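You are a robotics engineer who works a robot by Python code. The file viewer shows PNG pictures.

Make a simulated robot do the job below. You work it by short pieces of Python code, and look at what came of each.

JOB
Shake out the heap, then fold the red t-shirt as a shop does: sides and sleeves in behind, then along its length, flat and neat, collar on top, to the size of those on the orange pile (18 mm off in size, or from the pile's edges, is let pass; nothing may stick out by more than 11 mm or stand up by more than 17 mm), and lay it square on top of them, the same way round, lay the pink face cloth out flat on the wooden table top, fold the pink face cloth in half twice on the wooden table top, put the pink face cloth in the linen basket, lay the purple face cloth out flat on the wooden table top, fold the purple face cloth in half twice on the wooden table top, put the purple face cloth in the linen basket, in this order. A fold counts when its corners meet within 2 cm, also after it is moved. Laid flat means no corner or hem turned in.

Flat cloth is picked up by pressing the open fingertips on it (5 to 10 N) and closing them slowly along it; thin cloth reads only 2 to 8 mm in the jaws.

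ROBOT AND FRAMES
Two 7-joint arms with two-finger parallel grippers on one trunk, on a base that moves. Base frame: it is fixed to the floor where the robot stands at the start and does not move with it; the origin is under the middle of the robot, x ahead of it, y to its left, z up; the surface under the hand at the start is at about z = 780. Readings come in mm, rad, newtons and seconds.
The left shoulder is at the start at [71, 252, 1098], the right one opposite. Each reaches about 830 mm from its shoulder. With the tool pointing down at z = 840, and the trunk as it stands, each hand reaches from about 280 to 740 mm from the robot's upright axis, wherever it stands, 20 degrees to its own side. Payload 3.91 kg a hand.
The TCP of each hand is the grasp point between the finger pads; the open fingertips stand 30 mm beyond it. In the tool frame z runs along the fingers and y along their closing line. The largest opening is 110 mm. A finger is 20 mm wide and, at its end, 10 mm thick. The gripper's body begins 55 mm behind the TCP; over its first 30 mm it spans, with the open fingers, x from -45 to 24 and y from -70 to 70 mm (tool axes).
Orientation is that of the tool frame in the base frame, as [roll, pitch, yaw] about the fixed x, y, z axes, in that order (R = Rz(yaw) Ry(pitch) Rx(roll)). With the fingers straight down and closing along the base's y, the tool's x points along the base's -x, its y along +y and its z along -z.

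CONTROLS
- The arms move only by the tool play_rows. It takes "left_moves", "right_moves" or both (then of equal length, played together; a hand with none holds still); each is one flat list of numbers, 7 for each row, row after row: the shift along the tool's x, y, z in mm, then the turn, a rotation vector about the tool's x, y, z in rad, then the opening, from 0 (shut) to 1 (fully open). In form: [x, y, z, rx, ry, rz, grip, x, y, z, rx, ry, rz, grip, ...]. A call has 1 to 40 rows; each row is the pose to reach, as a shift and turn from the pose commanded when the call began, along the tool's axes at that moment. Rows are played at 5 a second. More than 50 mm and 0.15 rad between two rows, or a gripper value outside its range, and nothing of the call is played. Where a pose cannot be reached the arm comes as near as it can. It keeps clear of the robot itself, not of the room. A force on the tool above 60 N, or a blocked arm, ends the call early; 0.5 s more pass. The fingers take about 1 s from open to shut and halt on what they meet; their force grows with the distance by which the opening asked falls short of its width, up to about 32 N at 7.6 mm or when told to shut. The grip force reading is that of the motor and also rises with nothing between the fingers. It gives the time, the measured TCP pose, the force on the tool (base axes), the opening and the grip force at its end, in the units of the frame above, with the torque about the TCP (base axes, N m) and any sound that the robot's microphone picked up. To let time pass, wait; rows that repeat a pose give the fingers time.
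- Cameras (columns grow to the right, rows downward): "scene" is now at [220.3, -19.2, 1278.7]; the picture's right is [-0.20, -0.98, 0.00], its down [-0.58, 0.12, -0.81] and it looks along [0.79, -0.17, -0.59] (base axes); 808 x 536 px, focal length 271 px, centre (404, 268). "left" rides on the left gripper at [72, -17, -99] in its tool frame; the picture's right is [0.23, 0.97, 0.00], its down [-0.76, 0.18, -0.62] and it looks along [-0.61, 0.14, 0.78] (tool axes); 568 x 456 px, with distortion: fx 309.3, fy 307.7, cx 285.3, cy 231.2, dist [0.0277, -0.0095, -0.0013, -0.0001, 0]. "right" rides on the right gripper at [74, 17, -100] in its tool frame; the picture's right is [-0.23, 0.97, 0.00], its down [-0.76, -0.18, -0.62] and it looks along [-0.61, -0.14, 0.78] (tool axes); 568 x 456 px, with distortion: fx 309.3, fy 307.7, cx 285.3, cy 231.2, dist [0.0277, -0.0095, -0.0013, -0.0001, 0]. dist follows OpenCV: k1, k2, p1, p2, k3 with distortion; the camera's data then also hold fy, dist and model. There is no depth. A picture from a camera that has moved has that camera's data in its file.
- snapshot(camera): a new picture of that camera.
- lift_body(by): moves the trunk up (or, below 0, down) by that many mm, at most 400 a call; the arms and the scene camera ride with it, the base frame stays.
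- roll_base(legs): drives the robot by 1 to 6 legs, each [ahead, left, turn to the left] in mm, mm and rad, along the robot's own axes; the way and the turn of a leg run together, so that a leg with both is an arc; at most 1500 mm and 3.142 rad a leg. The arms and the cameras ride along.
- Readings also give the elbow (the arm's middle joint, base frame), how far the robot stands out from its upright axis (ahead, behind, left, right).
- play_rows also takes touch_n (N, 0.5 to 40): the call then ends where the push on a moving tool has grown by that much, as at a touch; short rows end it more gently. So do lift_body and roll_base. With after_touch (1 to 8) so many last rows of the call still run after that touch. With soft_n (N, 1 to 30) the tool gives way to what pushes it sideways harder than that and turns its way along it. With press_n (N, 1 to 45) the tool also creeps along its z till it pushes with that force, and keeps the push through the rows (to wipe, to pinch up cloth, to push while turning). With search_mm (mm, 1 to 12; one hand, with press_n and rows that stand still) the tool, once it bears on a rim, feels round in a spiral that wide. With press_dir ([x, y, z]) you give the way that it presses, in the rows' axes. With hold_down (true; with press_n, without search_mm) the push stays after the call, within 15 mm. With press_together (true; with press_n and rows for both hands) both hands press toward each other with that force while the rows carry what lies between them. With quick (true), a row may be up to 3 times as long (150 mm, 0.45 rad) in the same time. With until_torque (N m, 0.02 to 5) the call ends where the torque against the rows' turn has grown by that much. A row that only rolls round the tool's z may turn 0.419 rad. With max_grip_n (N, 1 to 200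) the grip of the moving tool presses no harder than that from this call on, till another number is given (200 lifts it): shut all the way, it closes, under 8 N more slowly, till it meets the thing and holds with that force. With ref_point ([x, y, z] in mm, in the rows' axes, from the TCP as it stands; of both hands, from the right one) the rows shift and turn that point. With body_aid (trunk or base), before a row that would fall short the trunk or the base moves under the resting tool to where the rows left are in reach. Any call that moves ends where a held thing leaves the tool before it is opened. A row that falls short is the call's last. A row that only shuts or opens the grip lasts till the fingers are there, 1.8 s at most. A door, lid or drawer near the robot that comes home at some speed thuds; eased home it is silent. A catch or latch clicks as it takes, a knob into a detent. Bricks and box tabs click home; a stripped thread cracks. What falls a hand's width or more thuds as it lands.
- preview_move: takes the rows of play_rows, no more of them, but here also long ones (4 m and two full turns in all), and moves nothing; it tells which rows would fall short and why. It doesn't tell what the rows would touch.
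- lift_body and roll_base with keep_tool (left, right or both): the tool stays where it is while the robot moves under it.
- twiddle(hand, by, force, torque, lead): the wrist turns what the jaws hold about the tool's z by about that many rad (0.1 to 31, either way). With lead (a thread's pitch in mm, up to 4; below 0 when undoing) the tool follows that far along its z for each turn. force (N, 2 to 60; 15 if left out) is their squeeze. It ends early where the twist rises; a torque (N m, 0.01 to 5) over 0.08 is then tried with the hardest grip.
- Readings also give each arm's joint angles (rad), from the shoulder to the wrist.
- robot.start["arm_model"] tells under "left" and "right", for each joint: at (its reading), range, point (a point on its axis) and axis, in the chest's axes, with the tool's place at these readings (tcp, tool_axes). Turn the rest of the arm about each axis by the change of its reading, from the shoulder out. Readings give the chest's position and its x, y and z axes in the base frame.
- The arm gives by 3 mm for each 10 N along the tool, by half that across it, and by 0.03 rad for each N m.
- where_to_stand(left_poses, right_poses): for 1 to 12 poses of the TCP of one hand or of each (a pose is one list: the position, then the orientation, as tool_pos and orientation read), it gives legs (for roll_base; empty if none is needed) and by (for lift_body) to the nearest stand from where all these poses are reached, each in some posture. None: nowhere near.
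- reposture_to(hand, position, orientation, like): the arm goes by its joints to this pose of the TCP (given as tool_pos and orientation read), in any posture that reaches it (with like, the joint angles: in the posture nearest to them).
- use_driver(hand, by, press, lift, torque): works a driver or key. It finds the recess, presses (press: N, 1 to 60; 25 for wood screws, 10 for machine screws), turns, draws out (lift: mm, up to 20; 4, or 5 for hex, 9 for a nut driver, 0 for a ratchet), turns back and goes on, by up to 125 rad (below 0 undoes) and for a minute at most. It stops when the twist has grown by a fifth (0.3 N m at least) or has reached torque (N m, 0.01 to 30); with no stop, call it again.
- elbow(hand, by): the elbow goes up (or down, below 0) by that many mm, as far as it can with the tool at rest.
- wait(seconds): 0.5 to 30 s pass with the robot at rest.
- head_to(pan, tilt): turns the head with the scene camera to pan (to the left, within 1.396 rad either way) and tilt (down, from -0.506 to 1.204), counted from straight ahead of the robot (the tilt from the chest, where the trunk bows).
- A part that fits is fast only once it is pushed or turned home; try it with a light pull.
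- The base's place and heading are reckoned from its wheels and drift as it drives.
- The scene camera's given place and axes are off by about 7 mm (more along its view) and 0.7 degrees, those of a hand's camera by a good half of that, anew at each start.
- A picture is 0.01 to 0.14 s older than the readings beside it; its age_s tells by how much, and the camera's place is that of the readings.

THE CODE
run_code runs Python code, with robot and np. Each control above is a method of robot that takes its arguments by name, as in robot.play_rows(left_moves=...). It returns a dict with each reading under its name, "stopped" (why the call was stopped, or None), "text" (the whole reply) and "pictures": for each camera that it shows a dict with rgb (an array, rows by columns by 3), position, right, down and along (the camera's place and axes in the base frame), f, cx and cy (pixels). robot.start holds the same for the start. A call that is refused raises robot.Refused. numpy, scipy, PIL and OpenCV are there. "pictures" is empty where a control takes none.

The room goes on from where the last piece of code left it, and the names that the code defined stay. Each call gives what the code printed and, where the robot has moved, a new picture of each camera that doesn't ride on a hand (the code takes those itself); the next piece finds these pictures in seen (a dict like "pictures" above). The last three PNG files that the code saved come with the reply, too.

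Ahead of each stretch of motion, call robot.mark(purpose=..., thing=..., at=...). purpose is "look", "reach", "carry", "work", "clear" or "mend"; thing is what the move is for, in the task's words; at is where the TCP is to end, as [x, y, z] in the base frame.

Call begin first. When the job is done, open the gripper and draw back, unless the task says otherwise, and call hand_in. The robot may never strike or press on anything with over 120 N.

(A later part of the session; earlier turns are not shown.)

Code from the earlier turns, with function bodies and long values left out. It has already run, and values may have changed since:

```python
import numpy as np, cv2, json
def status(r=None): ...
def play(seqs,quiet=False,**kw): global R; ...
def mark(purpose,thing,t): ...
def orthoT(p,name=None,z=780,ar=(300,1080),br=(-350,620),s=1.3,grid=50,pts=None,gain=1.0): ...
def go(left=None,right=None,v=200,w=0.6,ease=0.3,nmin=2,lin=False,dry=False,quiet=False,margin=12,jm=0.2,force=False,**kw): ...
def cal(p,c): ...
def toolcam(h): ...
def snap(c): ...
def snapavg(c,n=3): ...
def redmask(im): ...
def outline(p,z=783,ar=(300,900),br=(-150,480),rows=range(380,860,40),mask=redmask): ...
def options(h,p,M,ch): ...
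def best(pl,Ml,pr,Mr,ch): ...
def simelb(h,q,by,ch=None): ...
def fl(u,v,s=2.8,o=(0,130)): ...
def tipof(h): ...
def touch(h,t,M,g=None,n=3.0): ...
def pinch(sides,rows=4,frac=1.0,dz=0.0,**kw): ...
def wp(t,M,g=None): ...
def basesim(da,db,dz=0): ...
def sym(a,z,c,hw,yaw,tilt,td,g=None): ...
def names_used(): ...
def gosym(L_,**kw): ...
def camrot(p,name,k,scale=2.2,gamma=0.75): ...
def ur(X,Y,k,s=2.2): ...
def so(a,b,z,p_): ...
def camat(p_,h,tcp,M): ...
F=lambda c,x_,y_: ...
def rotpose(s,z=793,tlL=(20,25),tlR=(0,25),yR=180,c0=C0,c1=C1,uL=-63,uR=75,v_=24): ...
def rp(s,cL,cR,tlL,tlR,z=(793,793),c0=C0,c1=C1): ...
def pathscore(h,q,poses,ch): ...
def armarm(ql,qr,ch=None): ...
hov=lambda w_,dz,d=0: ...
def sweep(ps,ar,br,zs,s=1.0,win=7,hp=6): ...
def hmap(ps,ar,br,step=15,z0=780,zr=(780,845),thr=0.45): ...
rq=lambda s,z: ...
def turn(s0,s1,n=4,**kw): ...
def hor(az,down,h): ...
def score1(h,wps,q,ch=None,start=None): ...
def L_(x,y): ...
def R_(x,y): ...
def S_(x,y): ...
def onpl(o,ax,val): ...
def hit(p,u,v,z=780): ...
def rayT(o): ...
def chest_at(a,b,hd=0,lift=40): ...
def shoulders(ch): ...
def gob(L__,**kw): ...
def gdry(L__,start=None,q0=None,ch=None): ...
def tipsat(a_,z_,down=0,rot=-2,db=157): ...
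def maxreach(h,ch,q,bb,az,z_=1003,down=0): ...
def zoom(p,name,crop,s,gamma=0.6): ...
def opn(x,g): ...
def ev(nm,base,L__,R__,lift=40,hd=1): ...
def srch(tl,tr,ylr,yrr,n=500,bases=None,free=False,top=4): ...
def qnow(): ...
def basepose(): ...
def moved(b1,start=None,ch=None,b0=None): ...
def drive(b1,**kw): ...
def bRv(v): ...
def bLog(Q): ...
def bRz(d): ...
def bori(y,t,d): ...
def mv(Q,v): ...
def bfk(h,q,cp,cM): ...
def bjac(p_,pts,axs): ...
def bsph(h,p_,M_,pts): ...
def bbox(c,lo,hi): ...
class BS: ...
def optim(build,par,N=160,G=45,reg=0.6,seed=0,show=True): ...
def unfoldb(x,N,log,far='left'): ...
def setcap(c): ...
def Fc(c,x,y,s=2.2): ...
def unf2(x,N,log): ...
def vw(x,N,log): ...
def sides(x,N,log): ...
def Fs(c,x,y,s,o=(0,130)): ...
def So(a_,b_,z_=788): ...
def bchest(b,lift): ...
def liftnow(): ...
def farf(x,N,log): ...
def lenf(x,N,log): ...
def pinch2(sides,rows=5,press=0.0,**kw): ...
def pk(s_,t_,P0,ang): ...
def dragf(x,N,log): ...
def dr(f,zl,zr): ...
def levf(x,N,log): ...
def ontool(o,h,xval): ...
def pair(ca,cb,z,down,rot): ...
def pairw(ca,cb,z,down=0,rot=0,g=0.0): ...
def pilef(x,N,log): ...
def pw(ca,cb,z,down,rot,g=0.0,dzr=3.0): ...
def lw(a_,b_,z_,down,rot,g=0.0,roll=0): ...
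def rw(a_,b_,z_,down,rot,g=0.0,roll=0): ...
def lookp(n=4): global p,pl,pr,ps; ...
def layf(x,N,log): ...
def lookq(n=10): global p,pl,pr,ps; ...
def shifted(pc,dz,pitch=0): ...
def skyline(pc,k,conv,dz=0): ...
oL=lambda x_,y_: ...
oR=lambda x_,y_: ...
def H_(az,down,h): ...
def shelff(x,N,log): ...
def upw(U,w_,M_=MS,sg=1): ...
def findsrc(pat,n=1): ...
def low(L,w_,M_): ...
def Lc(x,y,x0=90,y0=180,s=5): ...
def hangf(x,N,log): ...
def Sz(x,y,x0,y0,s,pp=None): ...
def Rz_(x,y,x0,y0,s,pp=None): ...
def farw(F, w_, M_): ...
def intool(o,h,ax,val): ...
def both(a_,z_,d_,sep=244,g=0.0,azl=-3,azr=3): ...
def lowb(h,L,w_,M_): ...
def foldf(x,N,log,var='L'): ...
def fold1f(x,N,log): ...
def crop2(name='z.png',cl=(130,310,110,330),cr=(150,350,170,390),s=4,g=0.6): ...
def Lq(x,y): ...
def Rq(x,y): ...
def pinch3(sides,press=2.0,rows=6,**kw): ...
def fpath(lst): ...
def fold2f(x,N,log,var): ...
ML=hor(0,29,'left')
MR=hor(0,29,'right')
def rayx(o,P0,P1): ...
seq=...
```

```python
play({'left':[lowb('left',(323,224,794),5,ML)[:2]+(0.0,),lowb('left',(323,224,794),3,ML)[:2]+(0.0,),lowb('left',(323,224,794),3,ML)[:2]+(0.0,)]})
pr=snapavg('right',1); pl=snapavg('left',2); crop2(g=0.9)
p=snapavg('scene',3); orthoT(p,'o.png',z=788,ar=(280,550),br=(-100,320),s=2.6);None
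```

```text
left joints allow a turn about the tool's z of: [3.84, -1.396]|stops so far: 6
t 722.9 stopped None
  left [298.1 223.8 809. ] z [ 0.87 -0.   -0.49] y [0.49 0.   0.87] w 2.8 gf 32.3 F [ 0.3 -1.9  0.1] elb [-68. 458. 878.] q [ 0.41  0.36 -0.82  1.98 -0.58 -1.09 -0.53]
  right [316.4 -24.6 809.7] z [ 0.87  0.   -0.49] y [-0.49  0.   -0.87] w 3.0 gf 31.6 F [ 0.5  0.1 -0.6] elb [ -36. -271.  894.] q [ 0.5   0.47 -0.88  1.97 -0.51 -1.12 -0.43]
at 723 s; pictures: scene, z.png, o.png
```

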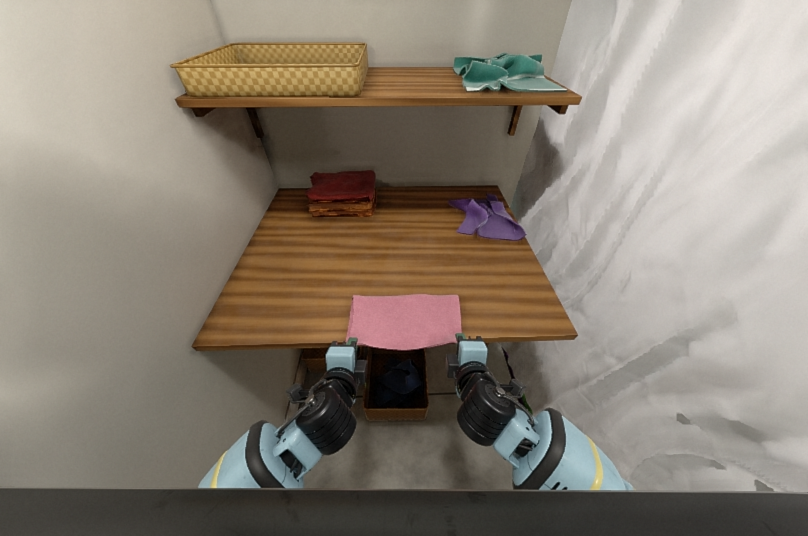

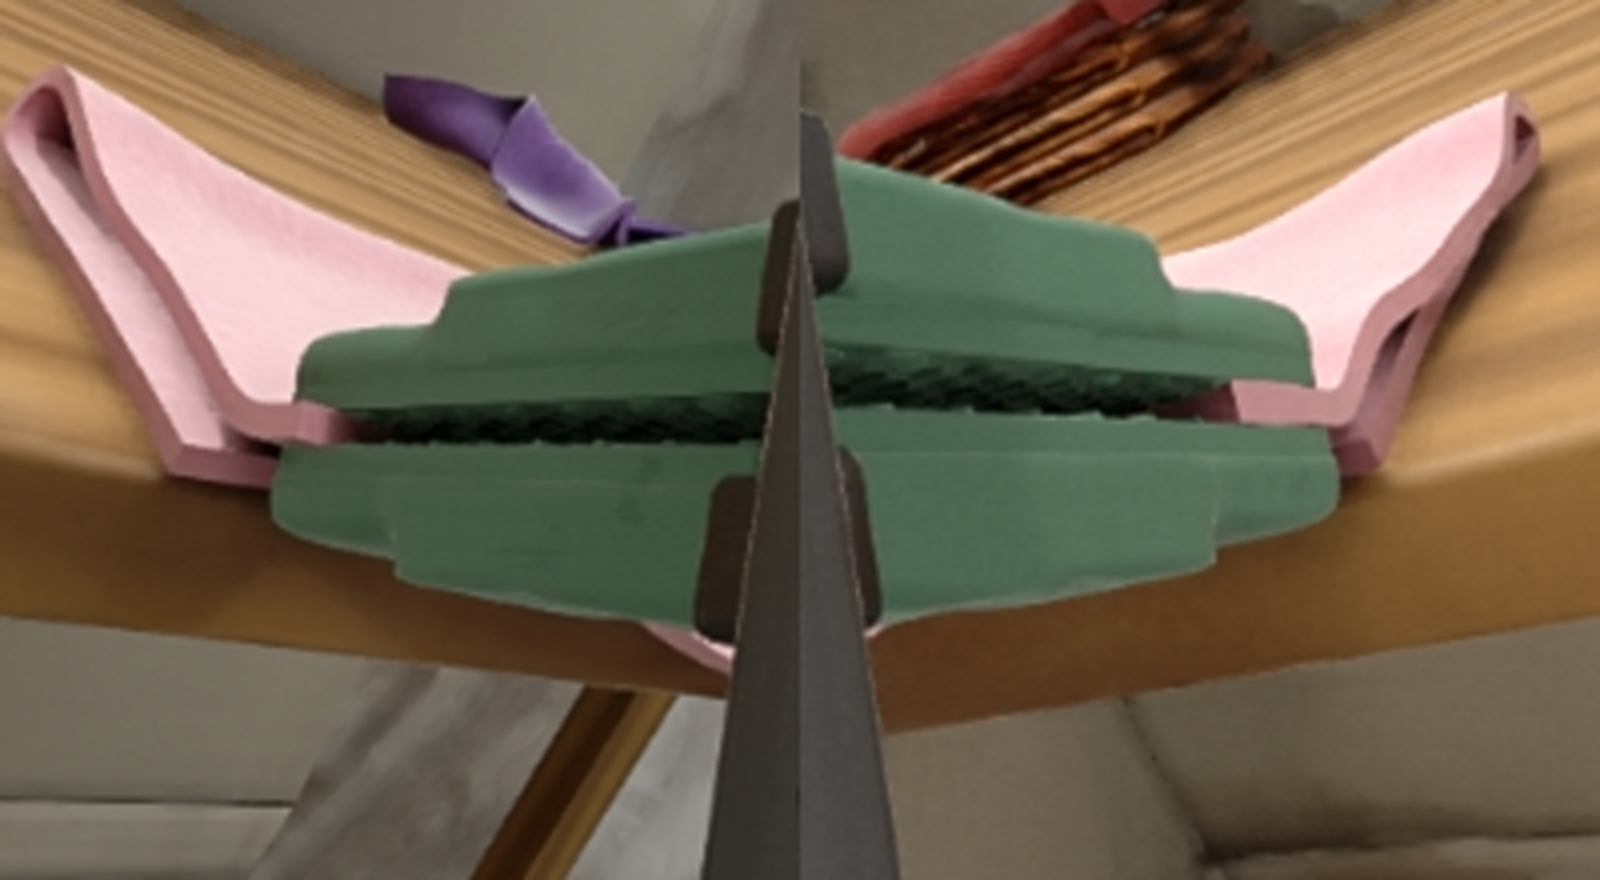

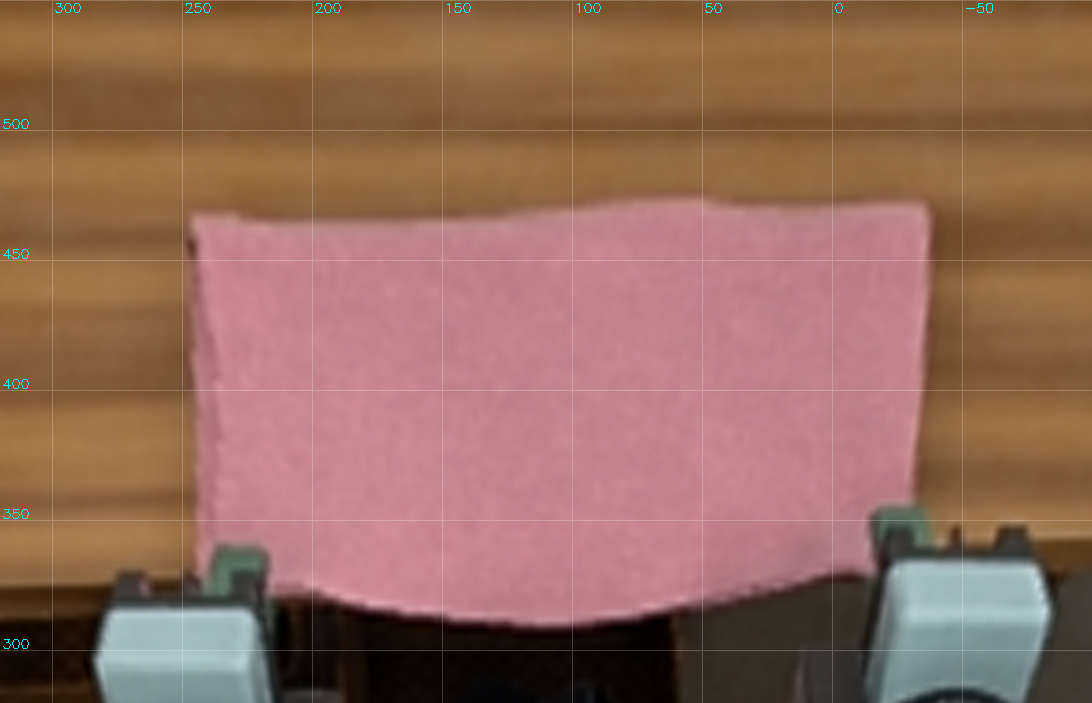

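```python
mark('mend','pink face cloth',(445,228,938))
Lw=[wp((345,225,825),hor(0,33,'left'),0.0),wp((405,227,882),hor(0,40,'left'),0.0),wp((468,228,917),hor(0,46,'left'),0.0)]
Rw=[wp((364,-24,822),hor(0,33,'right'),0.0),wp((428,-23,872),hor(0,40,'right'),0.0),wp((492,-22,906),hor(0,46,'right'),0.0)]
go(left=Lw,right=Rw,v=130,quiet=True); status()
p=snapavg('scene',2); pr=snapavg('right',2); pl=snapavg('left',2)
orthoT(p,'o.png',z=784,ar=(280,600),br=(-100,320),s=2.6); camrot(pl,'l.png',1,2.2,0.9); camrot(pr,'r.png',-1,2.2,0.9)
```

```text
left joints allow a turn about the tool's z of: [3.491, -1.571]|right joints allow a turn about the tool's z of: [2.094, -3.491]|stops so far: 6
t 725.4 stopped None
  left [447.3 227.7 938.1] z [ 0.69 -0.   -0.72] y [0.72 0.   0.69] w 2.5 gf 31.9 F [ 0.2 -1.6  0.1] elb [104. 407. 939.] q [ 0.96  0.18 -0.62  1.74  0.06 -1.51 -0.94]
  right [471.9 -21.5 927.1] z [ 0.69 -0.   -0.72] y [-0.72  0.   -0.69] w 3.0 gf 32.1 F [ 0.   0.2 -1. ] elb [ 124. -216.  961.] q [ 1.05  0.29 -0.71  1.66  0.16 -1.42 -0.84]
at 726 s; pictures: scene, o.png, l.png, r.png
```

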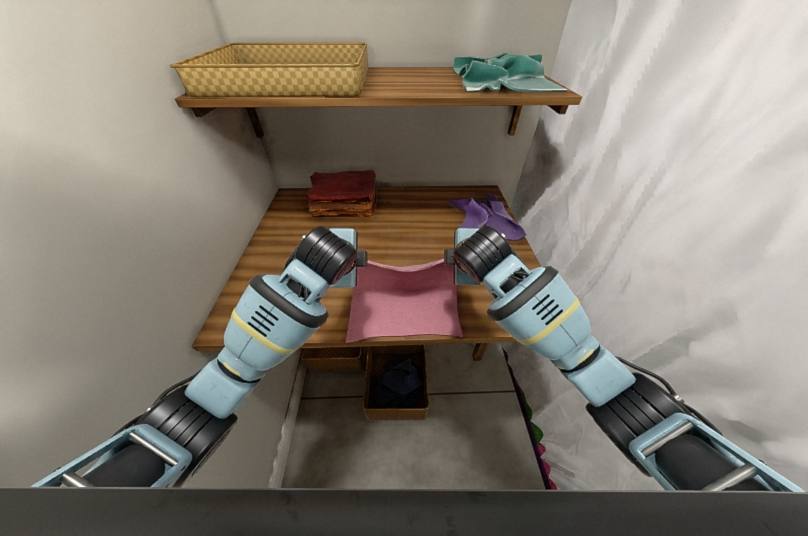

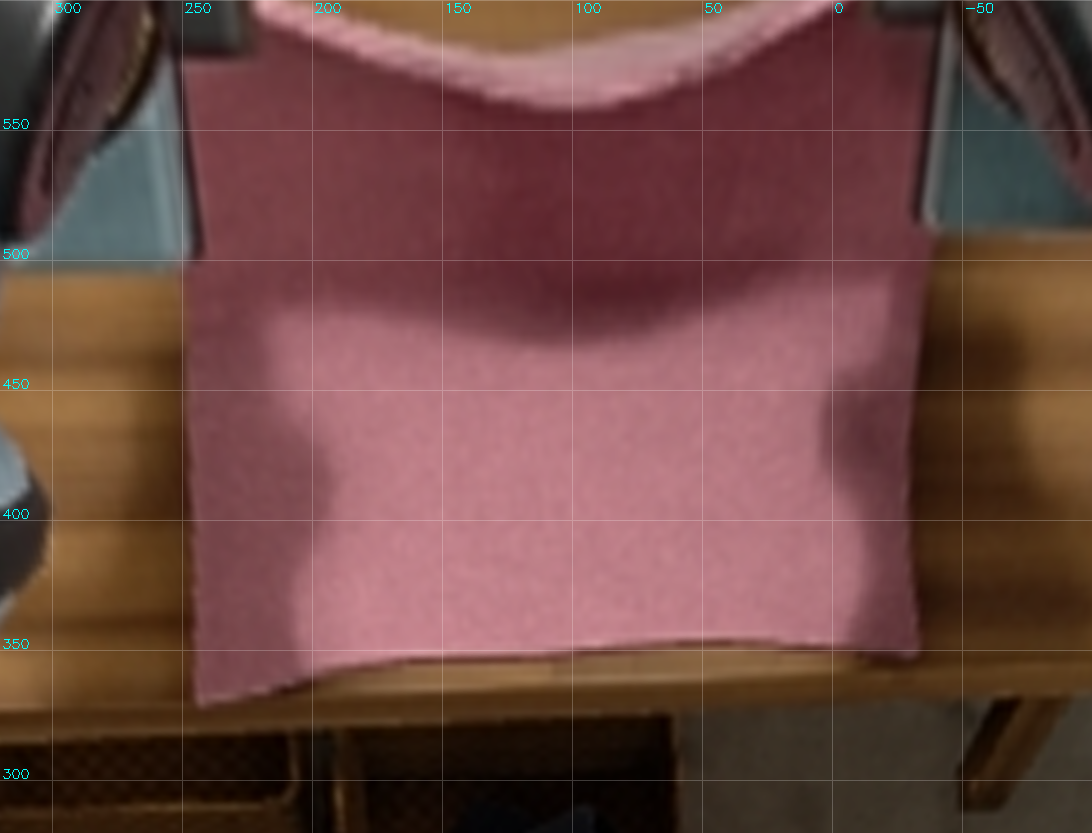

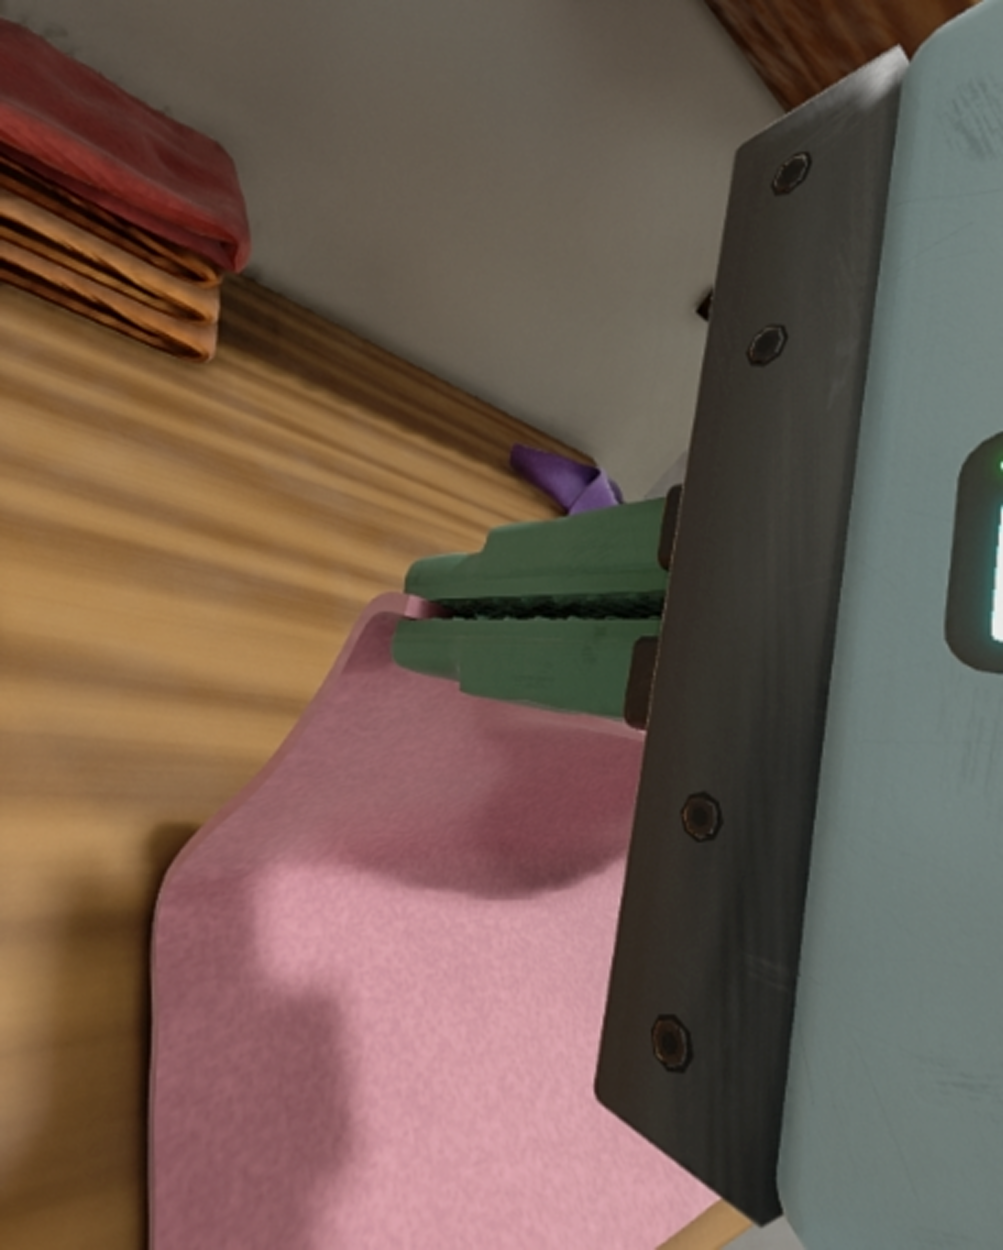

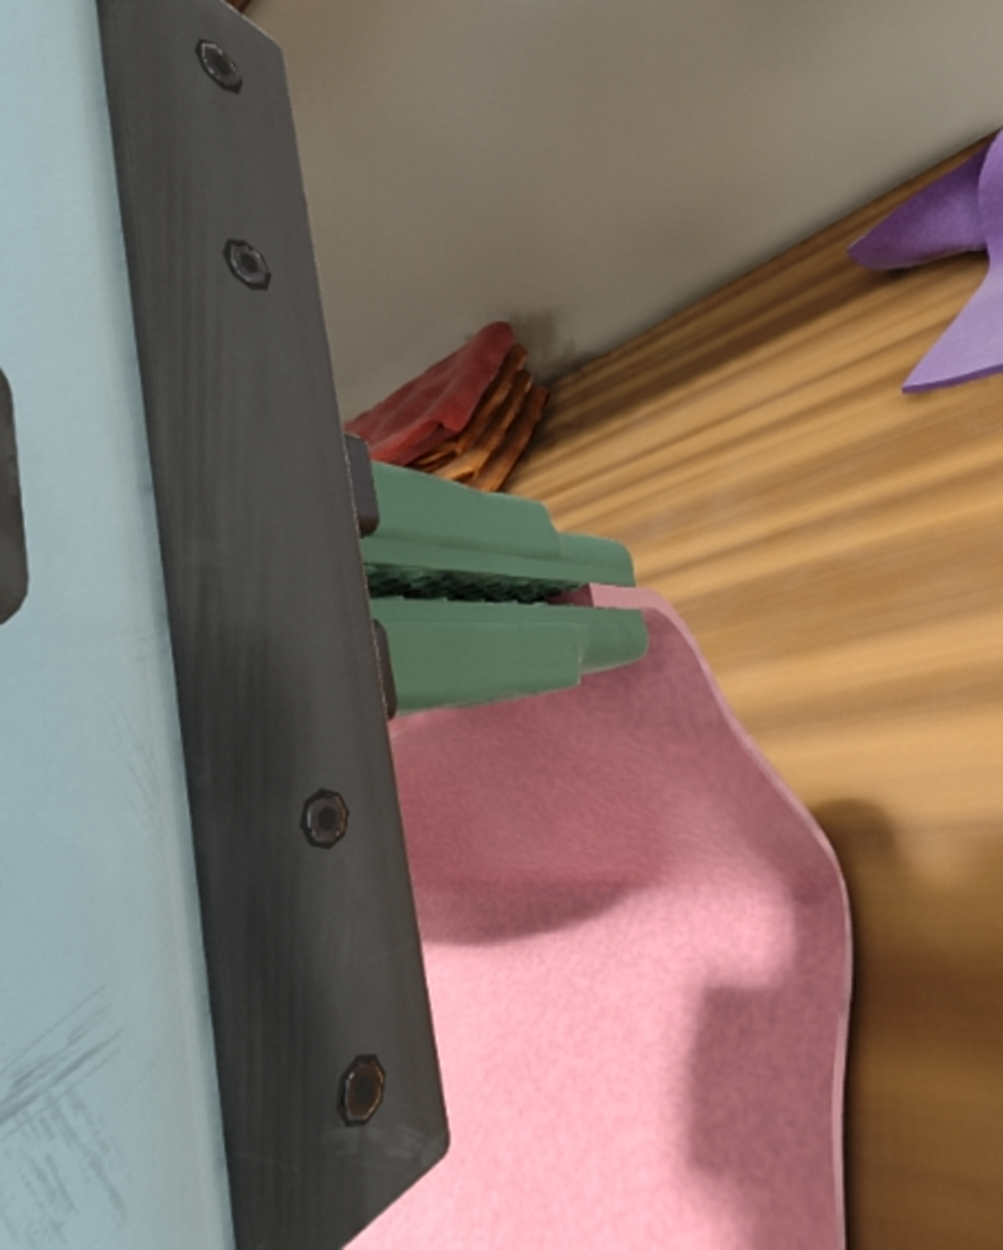

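```python
mark('work','pink face cloth',(394,232,874))
Lw=[wp((466,231,903),hor(0,46,'left'),0.0),wp((443,232,881),hor(0,44,'left'),0.0),wp((415,232,854),hor(0,41,'left'),0.0)]
Rw=[wp((492,-23,898),hor(0,46,'right'),0.0),wp((472,-23,879),hor(0,44,'right'),0.0),wp((447,-23,854),hor(0,41,'right'),0.0)]
go(left=Lw,right=Rw,v=70,quiet=True)
p=snapavg('scene',2); pr=snapavg('right',2); pl=snapavg('left',2)
orthoT(p,'o.png',z=784,ar=(280,600),br=(-100,320),s=2.6); camrot(pl,'l.png',1,2.2,0.9); camrot(pr,'r.png',-1,2.2,0.9)
```

```text
left joints allow a turn about the tool's z of: [3.84, -1.396]|right joints allow a turn about the tool's z of: [1.92, -3.665]|stops so far: 6
at 728 s; pictures: scene, o.png, l.png, r.png
```

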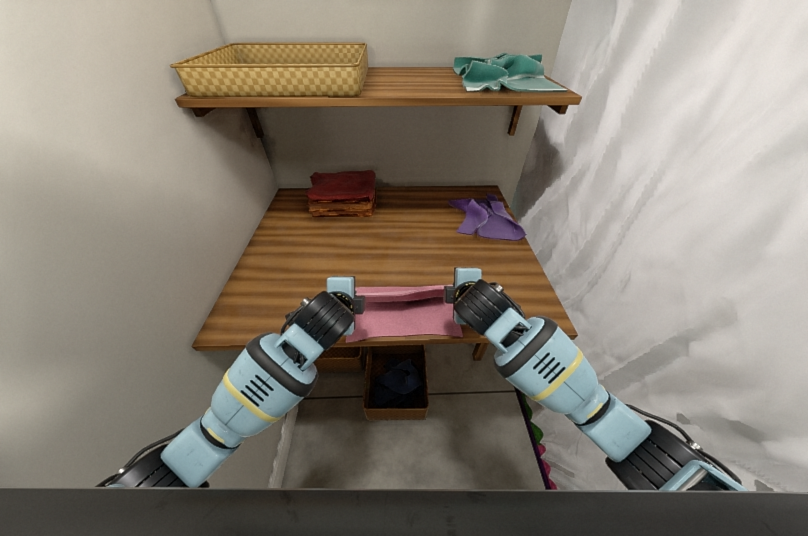

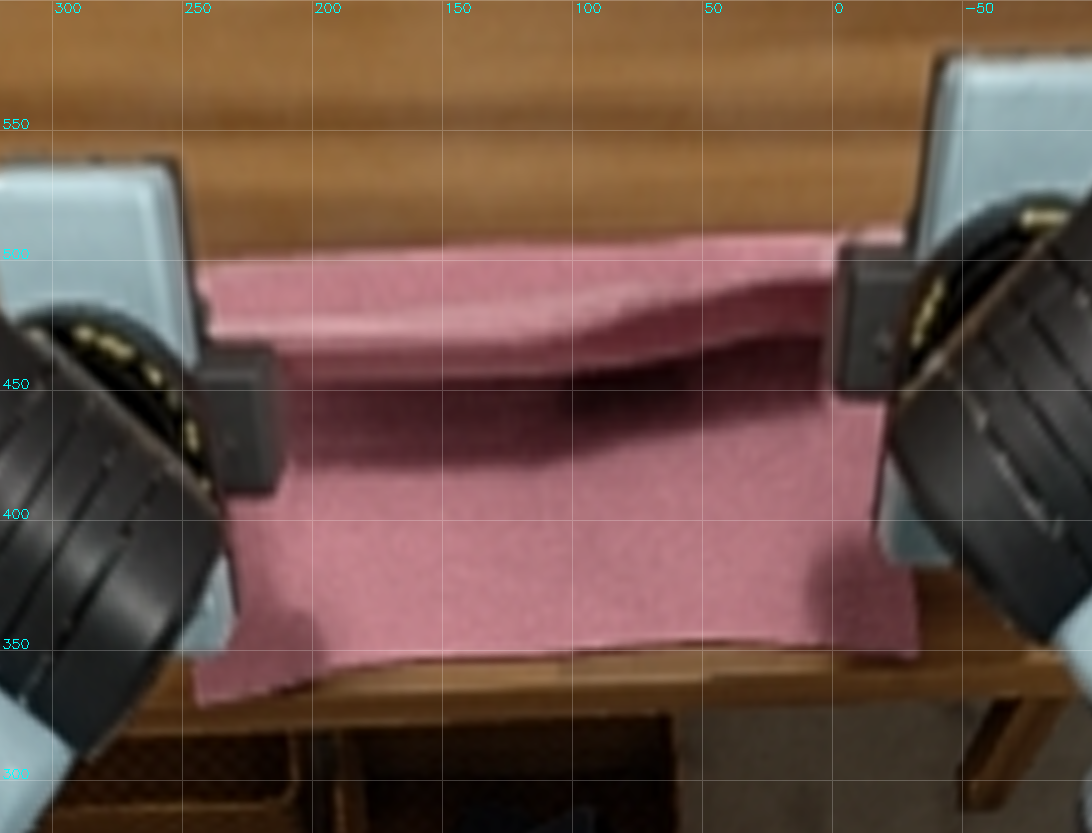

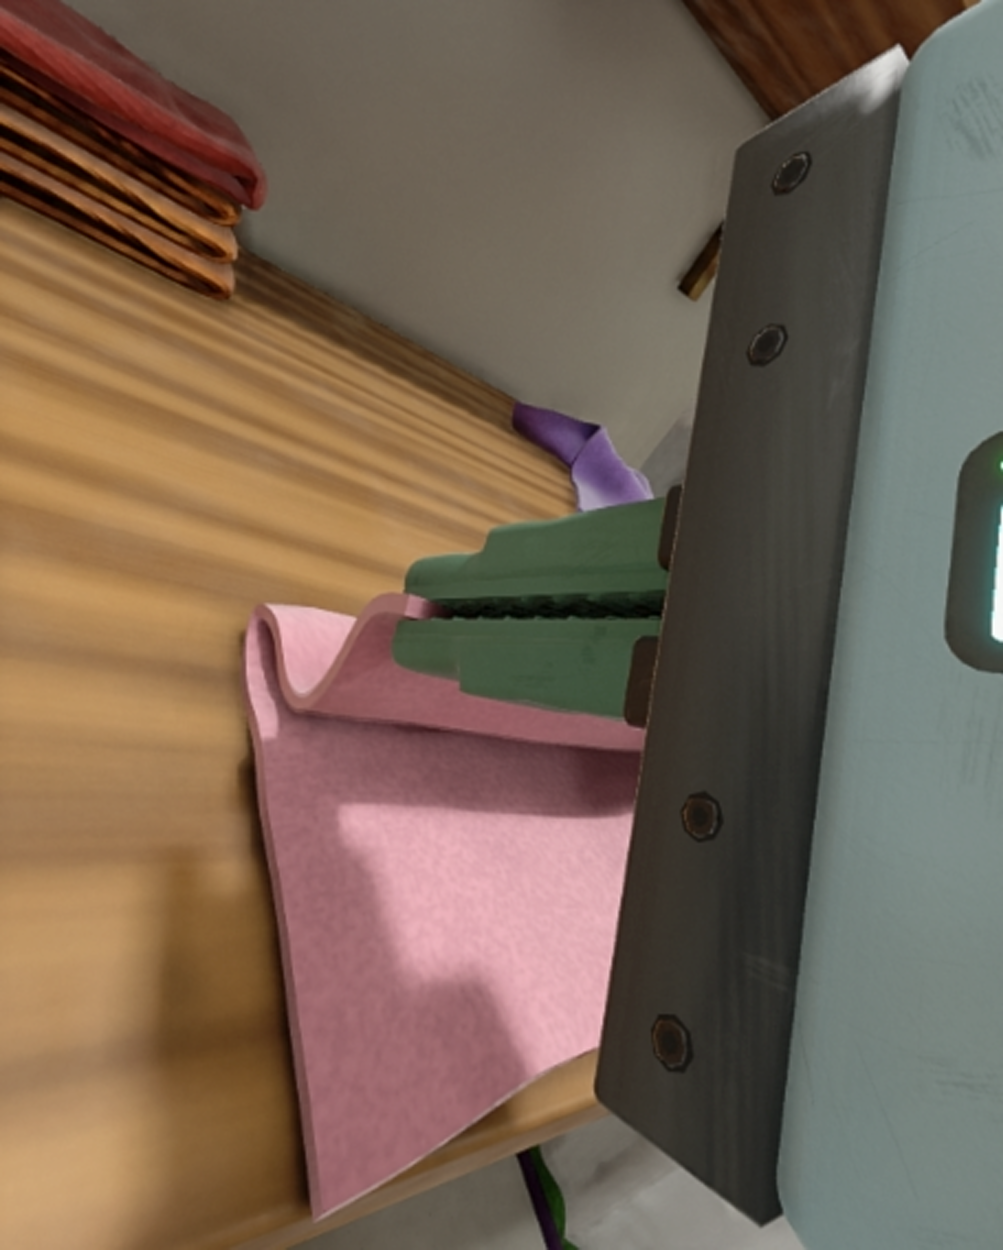

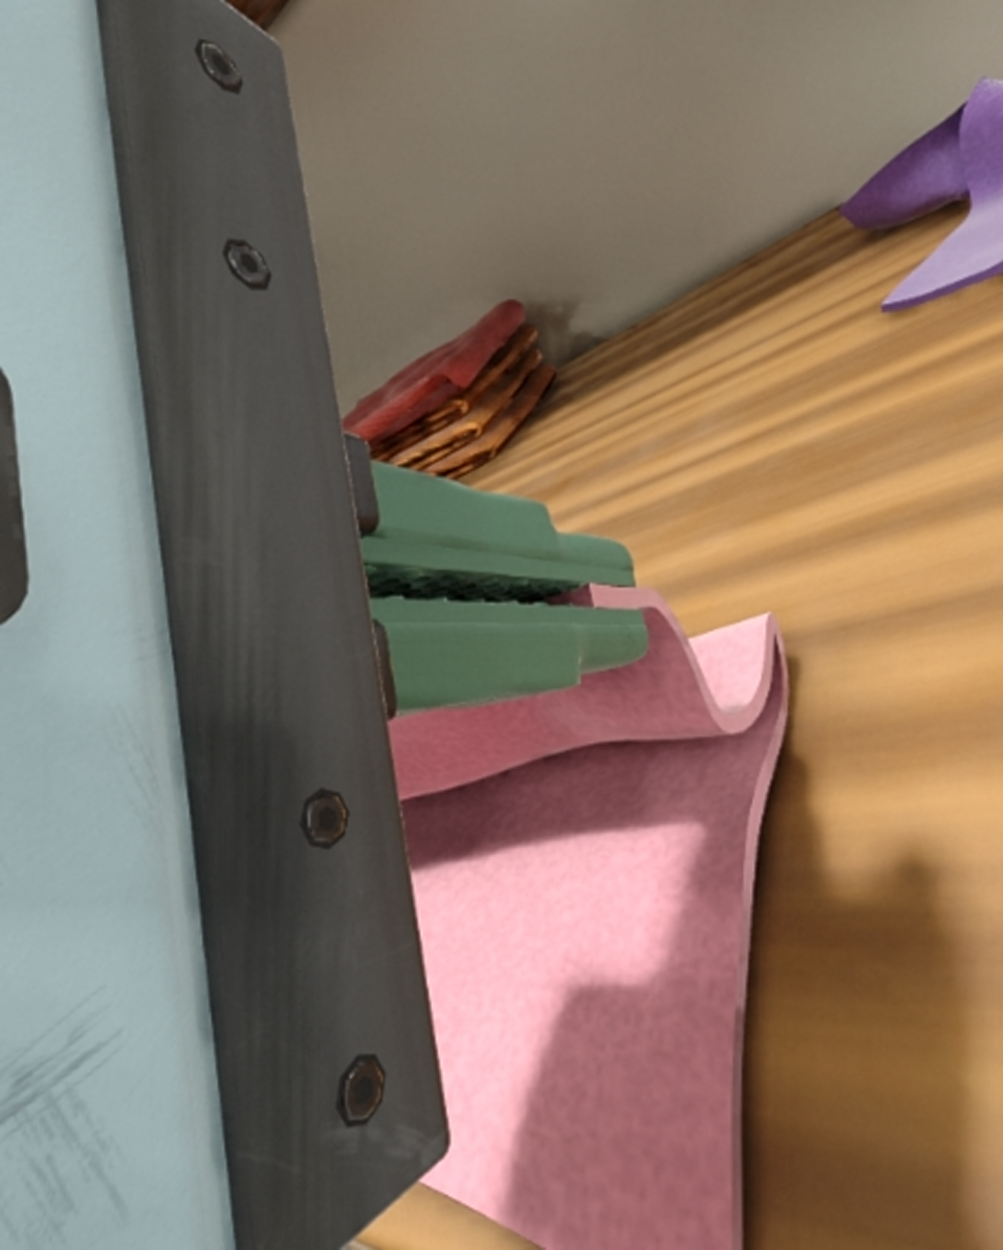

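```python
print('L near',onpl(L_(318,1212),2,784),[onpl(L_(*q_),2,z_) for q_,z_ in [((258,740),784),((250,680),784),((248,645),788),((260,607),800)]])
print('L plane',[onpl(L_(*q_),1,243)[[0,2]].tolist() for q_ in [(258,740),(250,680),(248,645),(260,607),(277,640),(287,685),(302,705),(335,665),(370,606)]])
print('R',[onpl(R_(*q_),2,z_) for q_,z_ in [((738,1240),787),((750,850),787),((772,760),787),((786,690),787),((783,650),792),((771,616),803)]])
print('R plane',[onpl(R_(*q_),1,-35)[[0,2]].tolist() for q_ in [(786,690),(783,650),(771,616),(765,680),(738,725),(700,680),(660,600)]])
```

```text
L near [327.5 239.8 784. ] [array([435.2, 240.3, 784. ]), array([459.4, 240.4, 784. ]), array([470.9, 241.5, 788. ]), array([475.7, 242. , 800. ])]
L plane [[430.0, 789.6], [453.5, 789.4], [467.3, 791.0], [473.1, 801.9], [450.7, 808.3], [431.7, 809.3], [419.5, 814.6], [416.2, 831.9], [416.7, 850.0]]
R [array([365.6, -35.6, 787. ]), array([436.5, -31.3, 787. ]), array([463.2, -34.6, 787. ]), array([488.3, -36.7, 787. ]), array([499.7, -37. , 792. ]), array([502.2, -37.6, 803. ])]
R plane [[492.7, 783.1], [505.4, 787.4], [509.6, 797.5], [483.0, 796.7], [456.2, 807.9], [451.7, 827.6], [454.8, 848.8]]
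at 728 s; pictures: none, as the robot has not moved
```

```python
Lw=[wp((398,232,850),hor(0,39,'left'),0.0),wp((382,232,839),hor(0,36,'left'),0.0)]
Rw=[wp((428,-23,850),hor(0,39,'right'),0.0),wp((411,-23,839),hor(0,36,'right'),0.0)]
go(left=Lw,right=Rw,v=50,quiet=True)
p=snapavg('scene',2); pr=snapavg('right',2); pl=snapavg('left',2)
orthoT(p,'o.png',z=784,ar=(280,600),br=(-100,320),s=2.6); camrot(pl,'l.png',1,2.2,0.9); camrot(pr,'r.png',-1,2.2,0.9)
```

```text
left joints allow a turn about the tool's z of: [3.84, -1.396]|right joints allow a turn about the tool's z of: [1.745, -3.84]|stops so far: 6
at 731 s; pictures: scene, o.png, l.png, r.png
```

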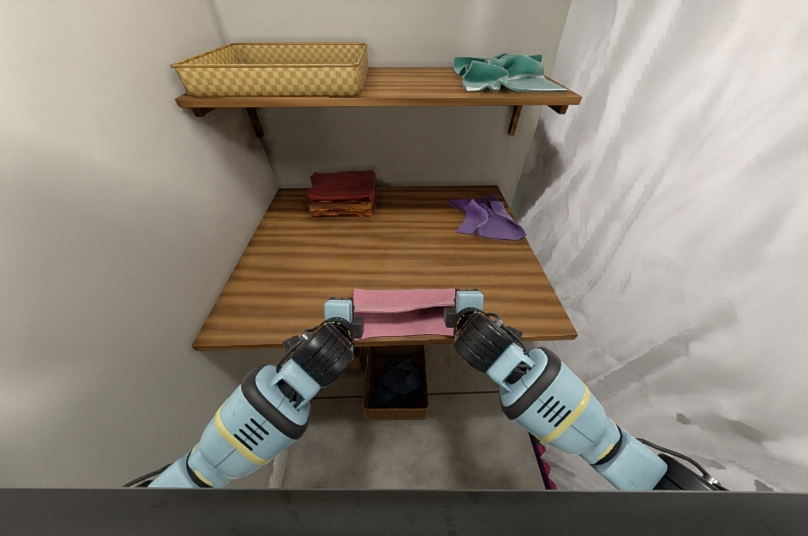

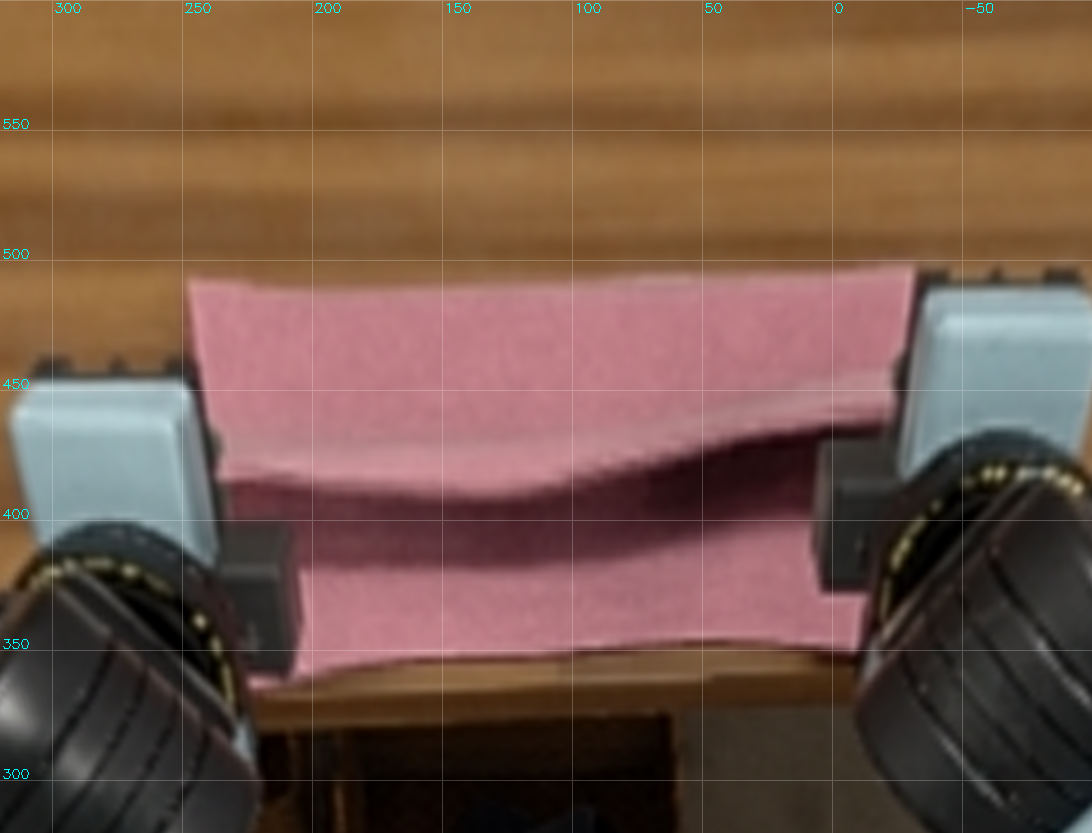

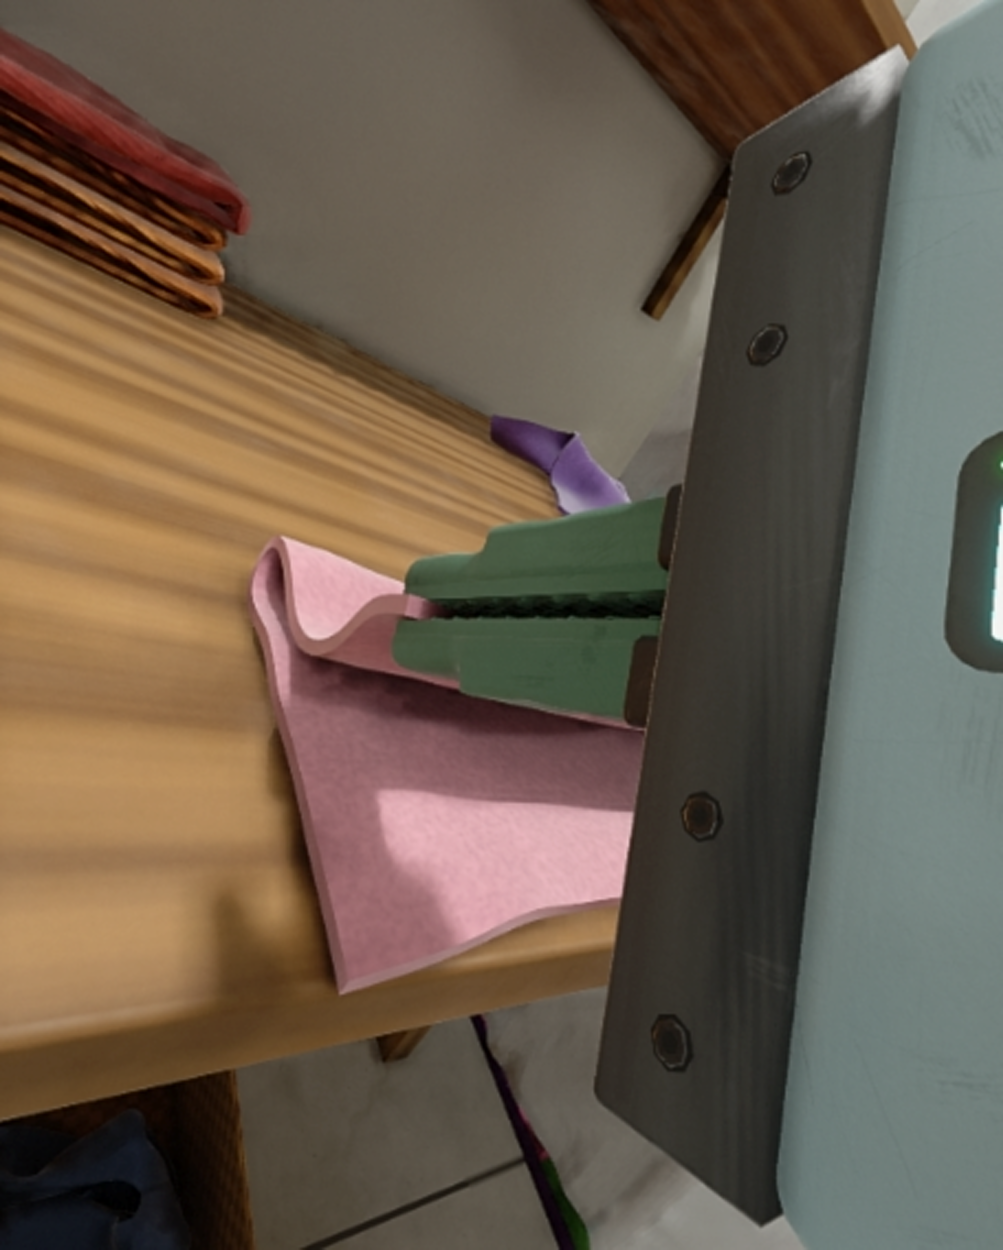

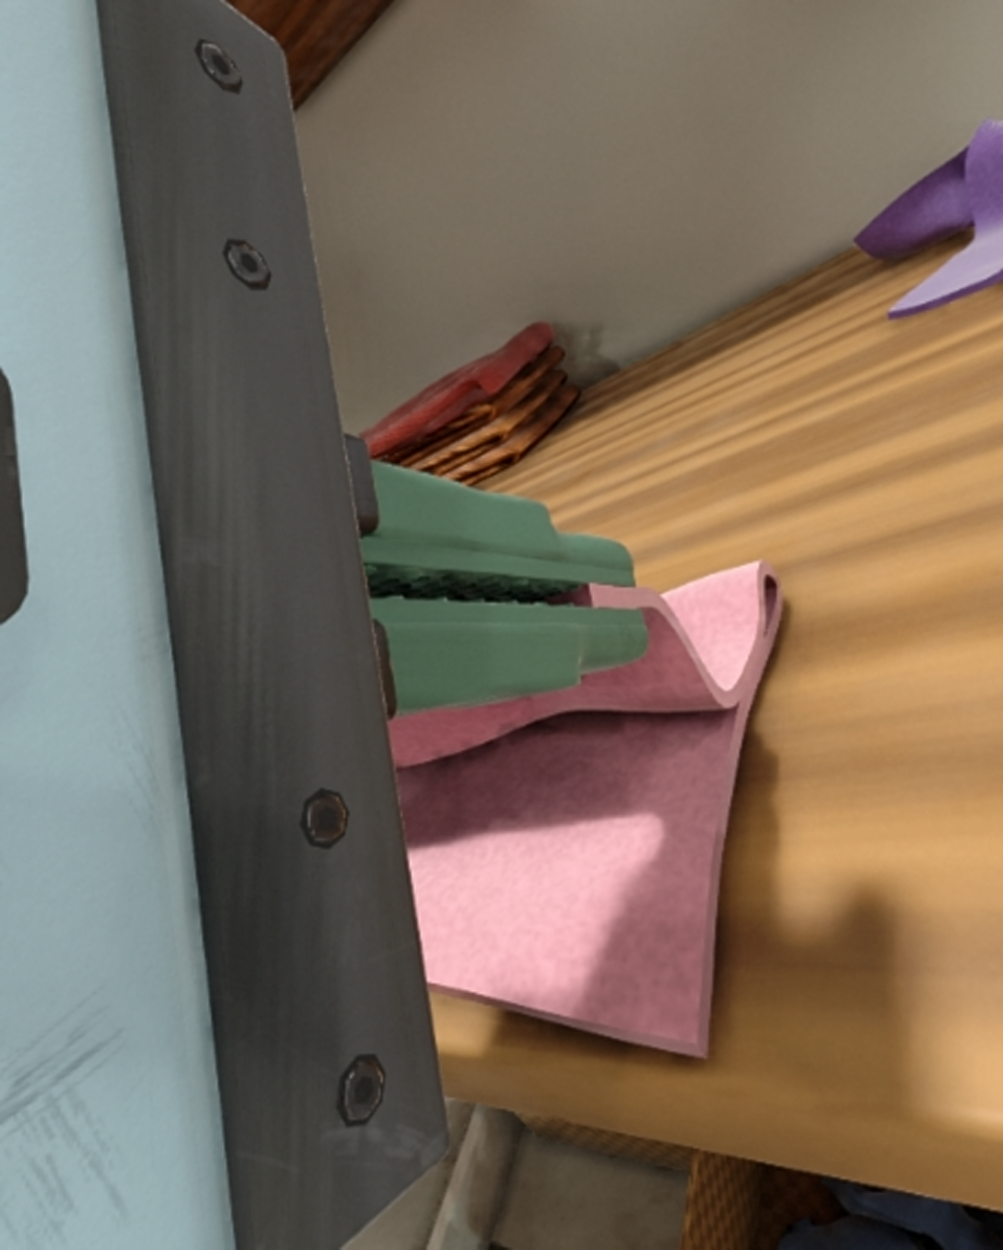

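```python
Lw=[wp((360,232,826),hor(0,32,'left'),0.0),wp((344,232,812),hor(0,28,'left'),0.0)]
Rw=[wp((393,-23,826),hor(0,32,'right'),0.0),wp((378,-23,812),hor(0,28,'right'),0.0)]
go(left=Lw,right=Rw,v=50,quiet=True); status()
p=snapavg('scene',2); pr=snapavg('right',2); pl=snapavg('left',2)
orthoT(p,'o.png',z=784,ar=(280,600),br=(-100,320),s=2.6); camrot(pl,'l.png',1,2.2,0.9); camrot(pr,'r.png',-1,2.2,0.9)
```

```text
left joints allow a turn about the tool's z of: [3.84, -1.396]|right joints allow a turn about the tool's z of: [1.745, -3.84]|stops so far: 6
t 732.8 stopped None
  left [318.7 232.5 826.1] z [ 0.88 -0.   -0.47] y [0.47 0.   0.88] w 2.5 gf 32.3 F [ 0.7 -2.2 -0.4] elb [-58. 457. 879.] q [ 0.44  0.35 -0.78  1.98 -0.53 -1.08 -0.59]
  right [352.2 -22.6 825.9] z [ 0.88 -0.   -0.47] y [-0.47  0.   -0.88] w 3.0 gf 31.5 F [ 0.5  0.4 -1. ] elb [ -11. -262.  897.] q [ 0.58  0.44 -0.86  1.91 -0.45 -1.1  -0.48]
at 733 s; pictures: scene, o.png, l.png, r.png
```

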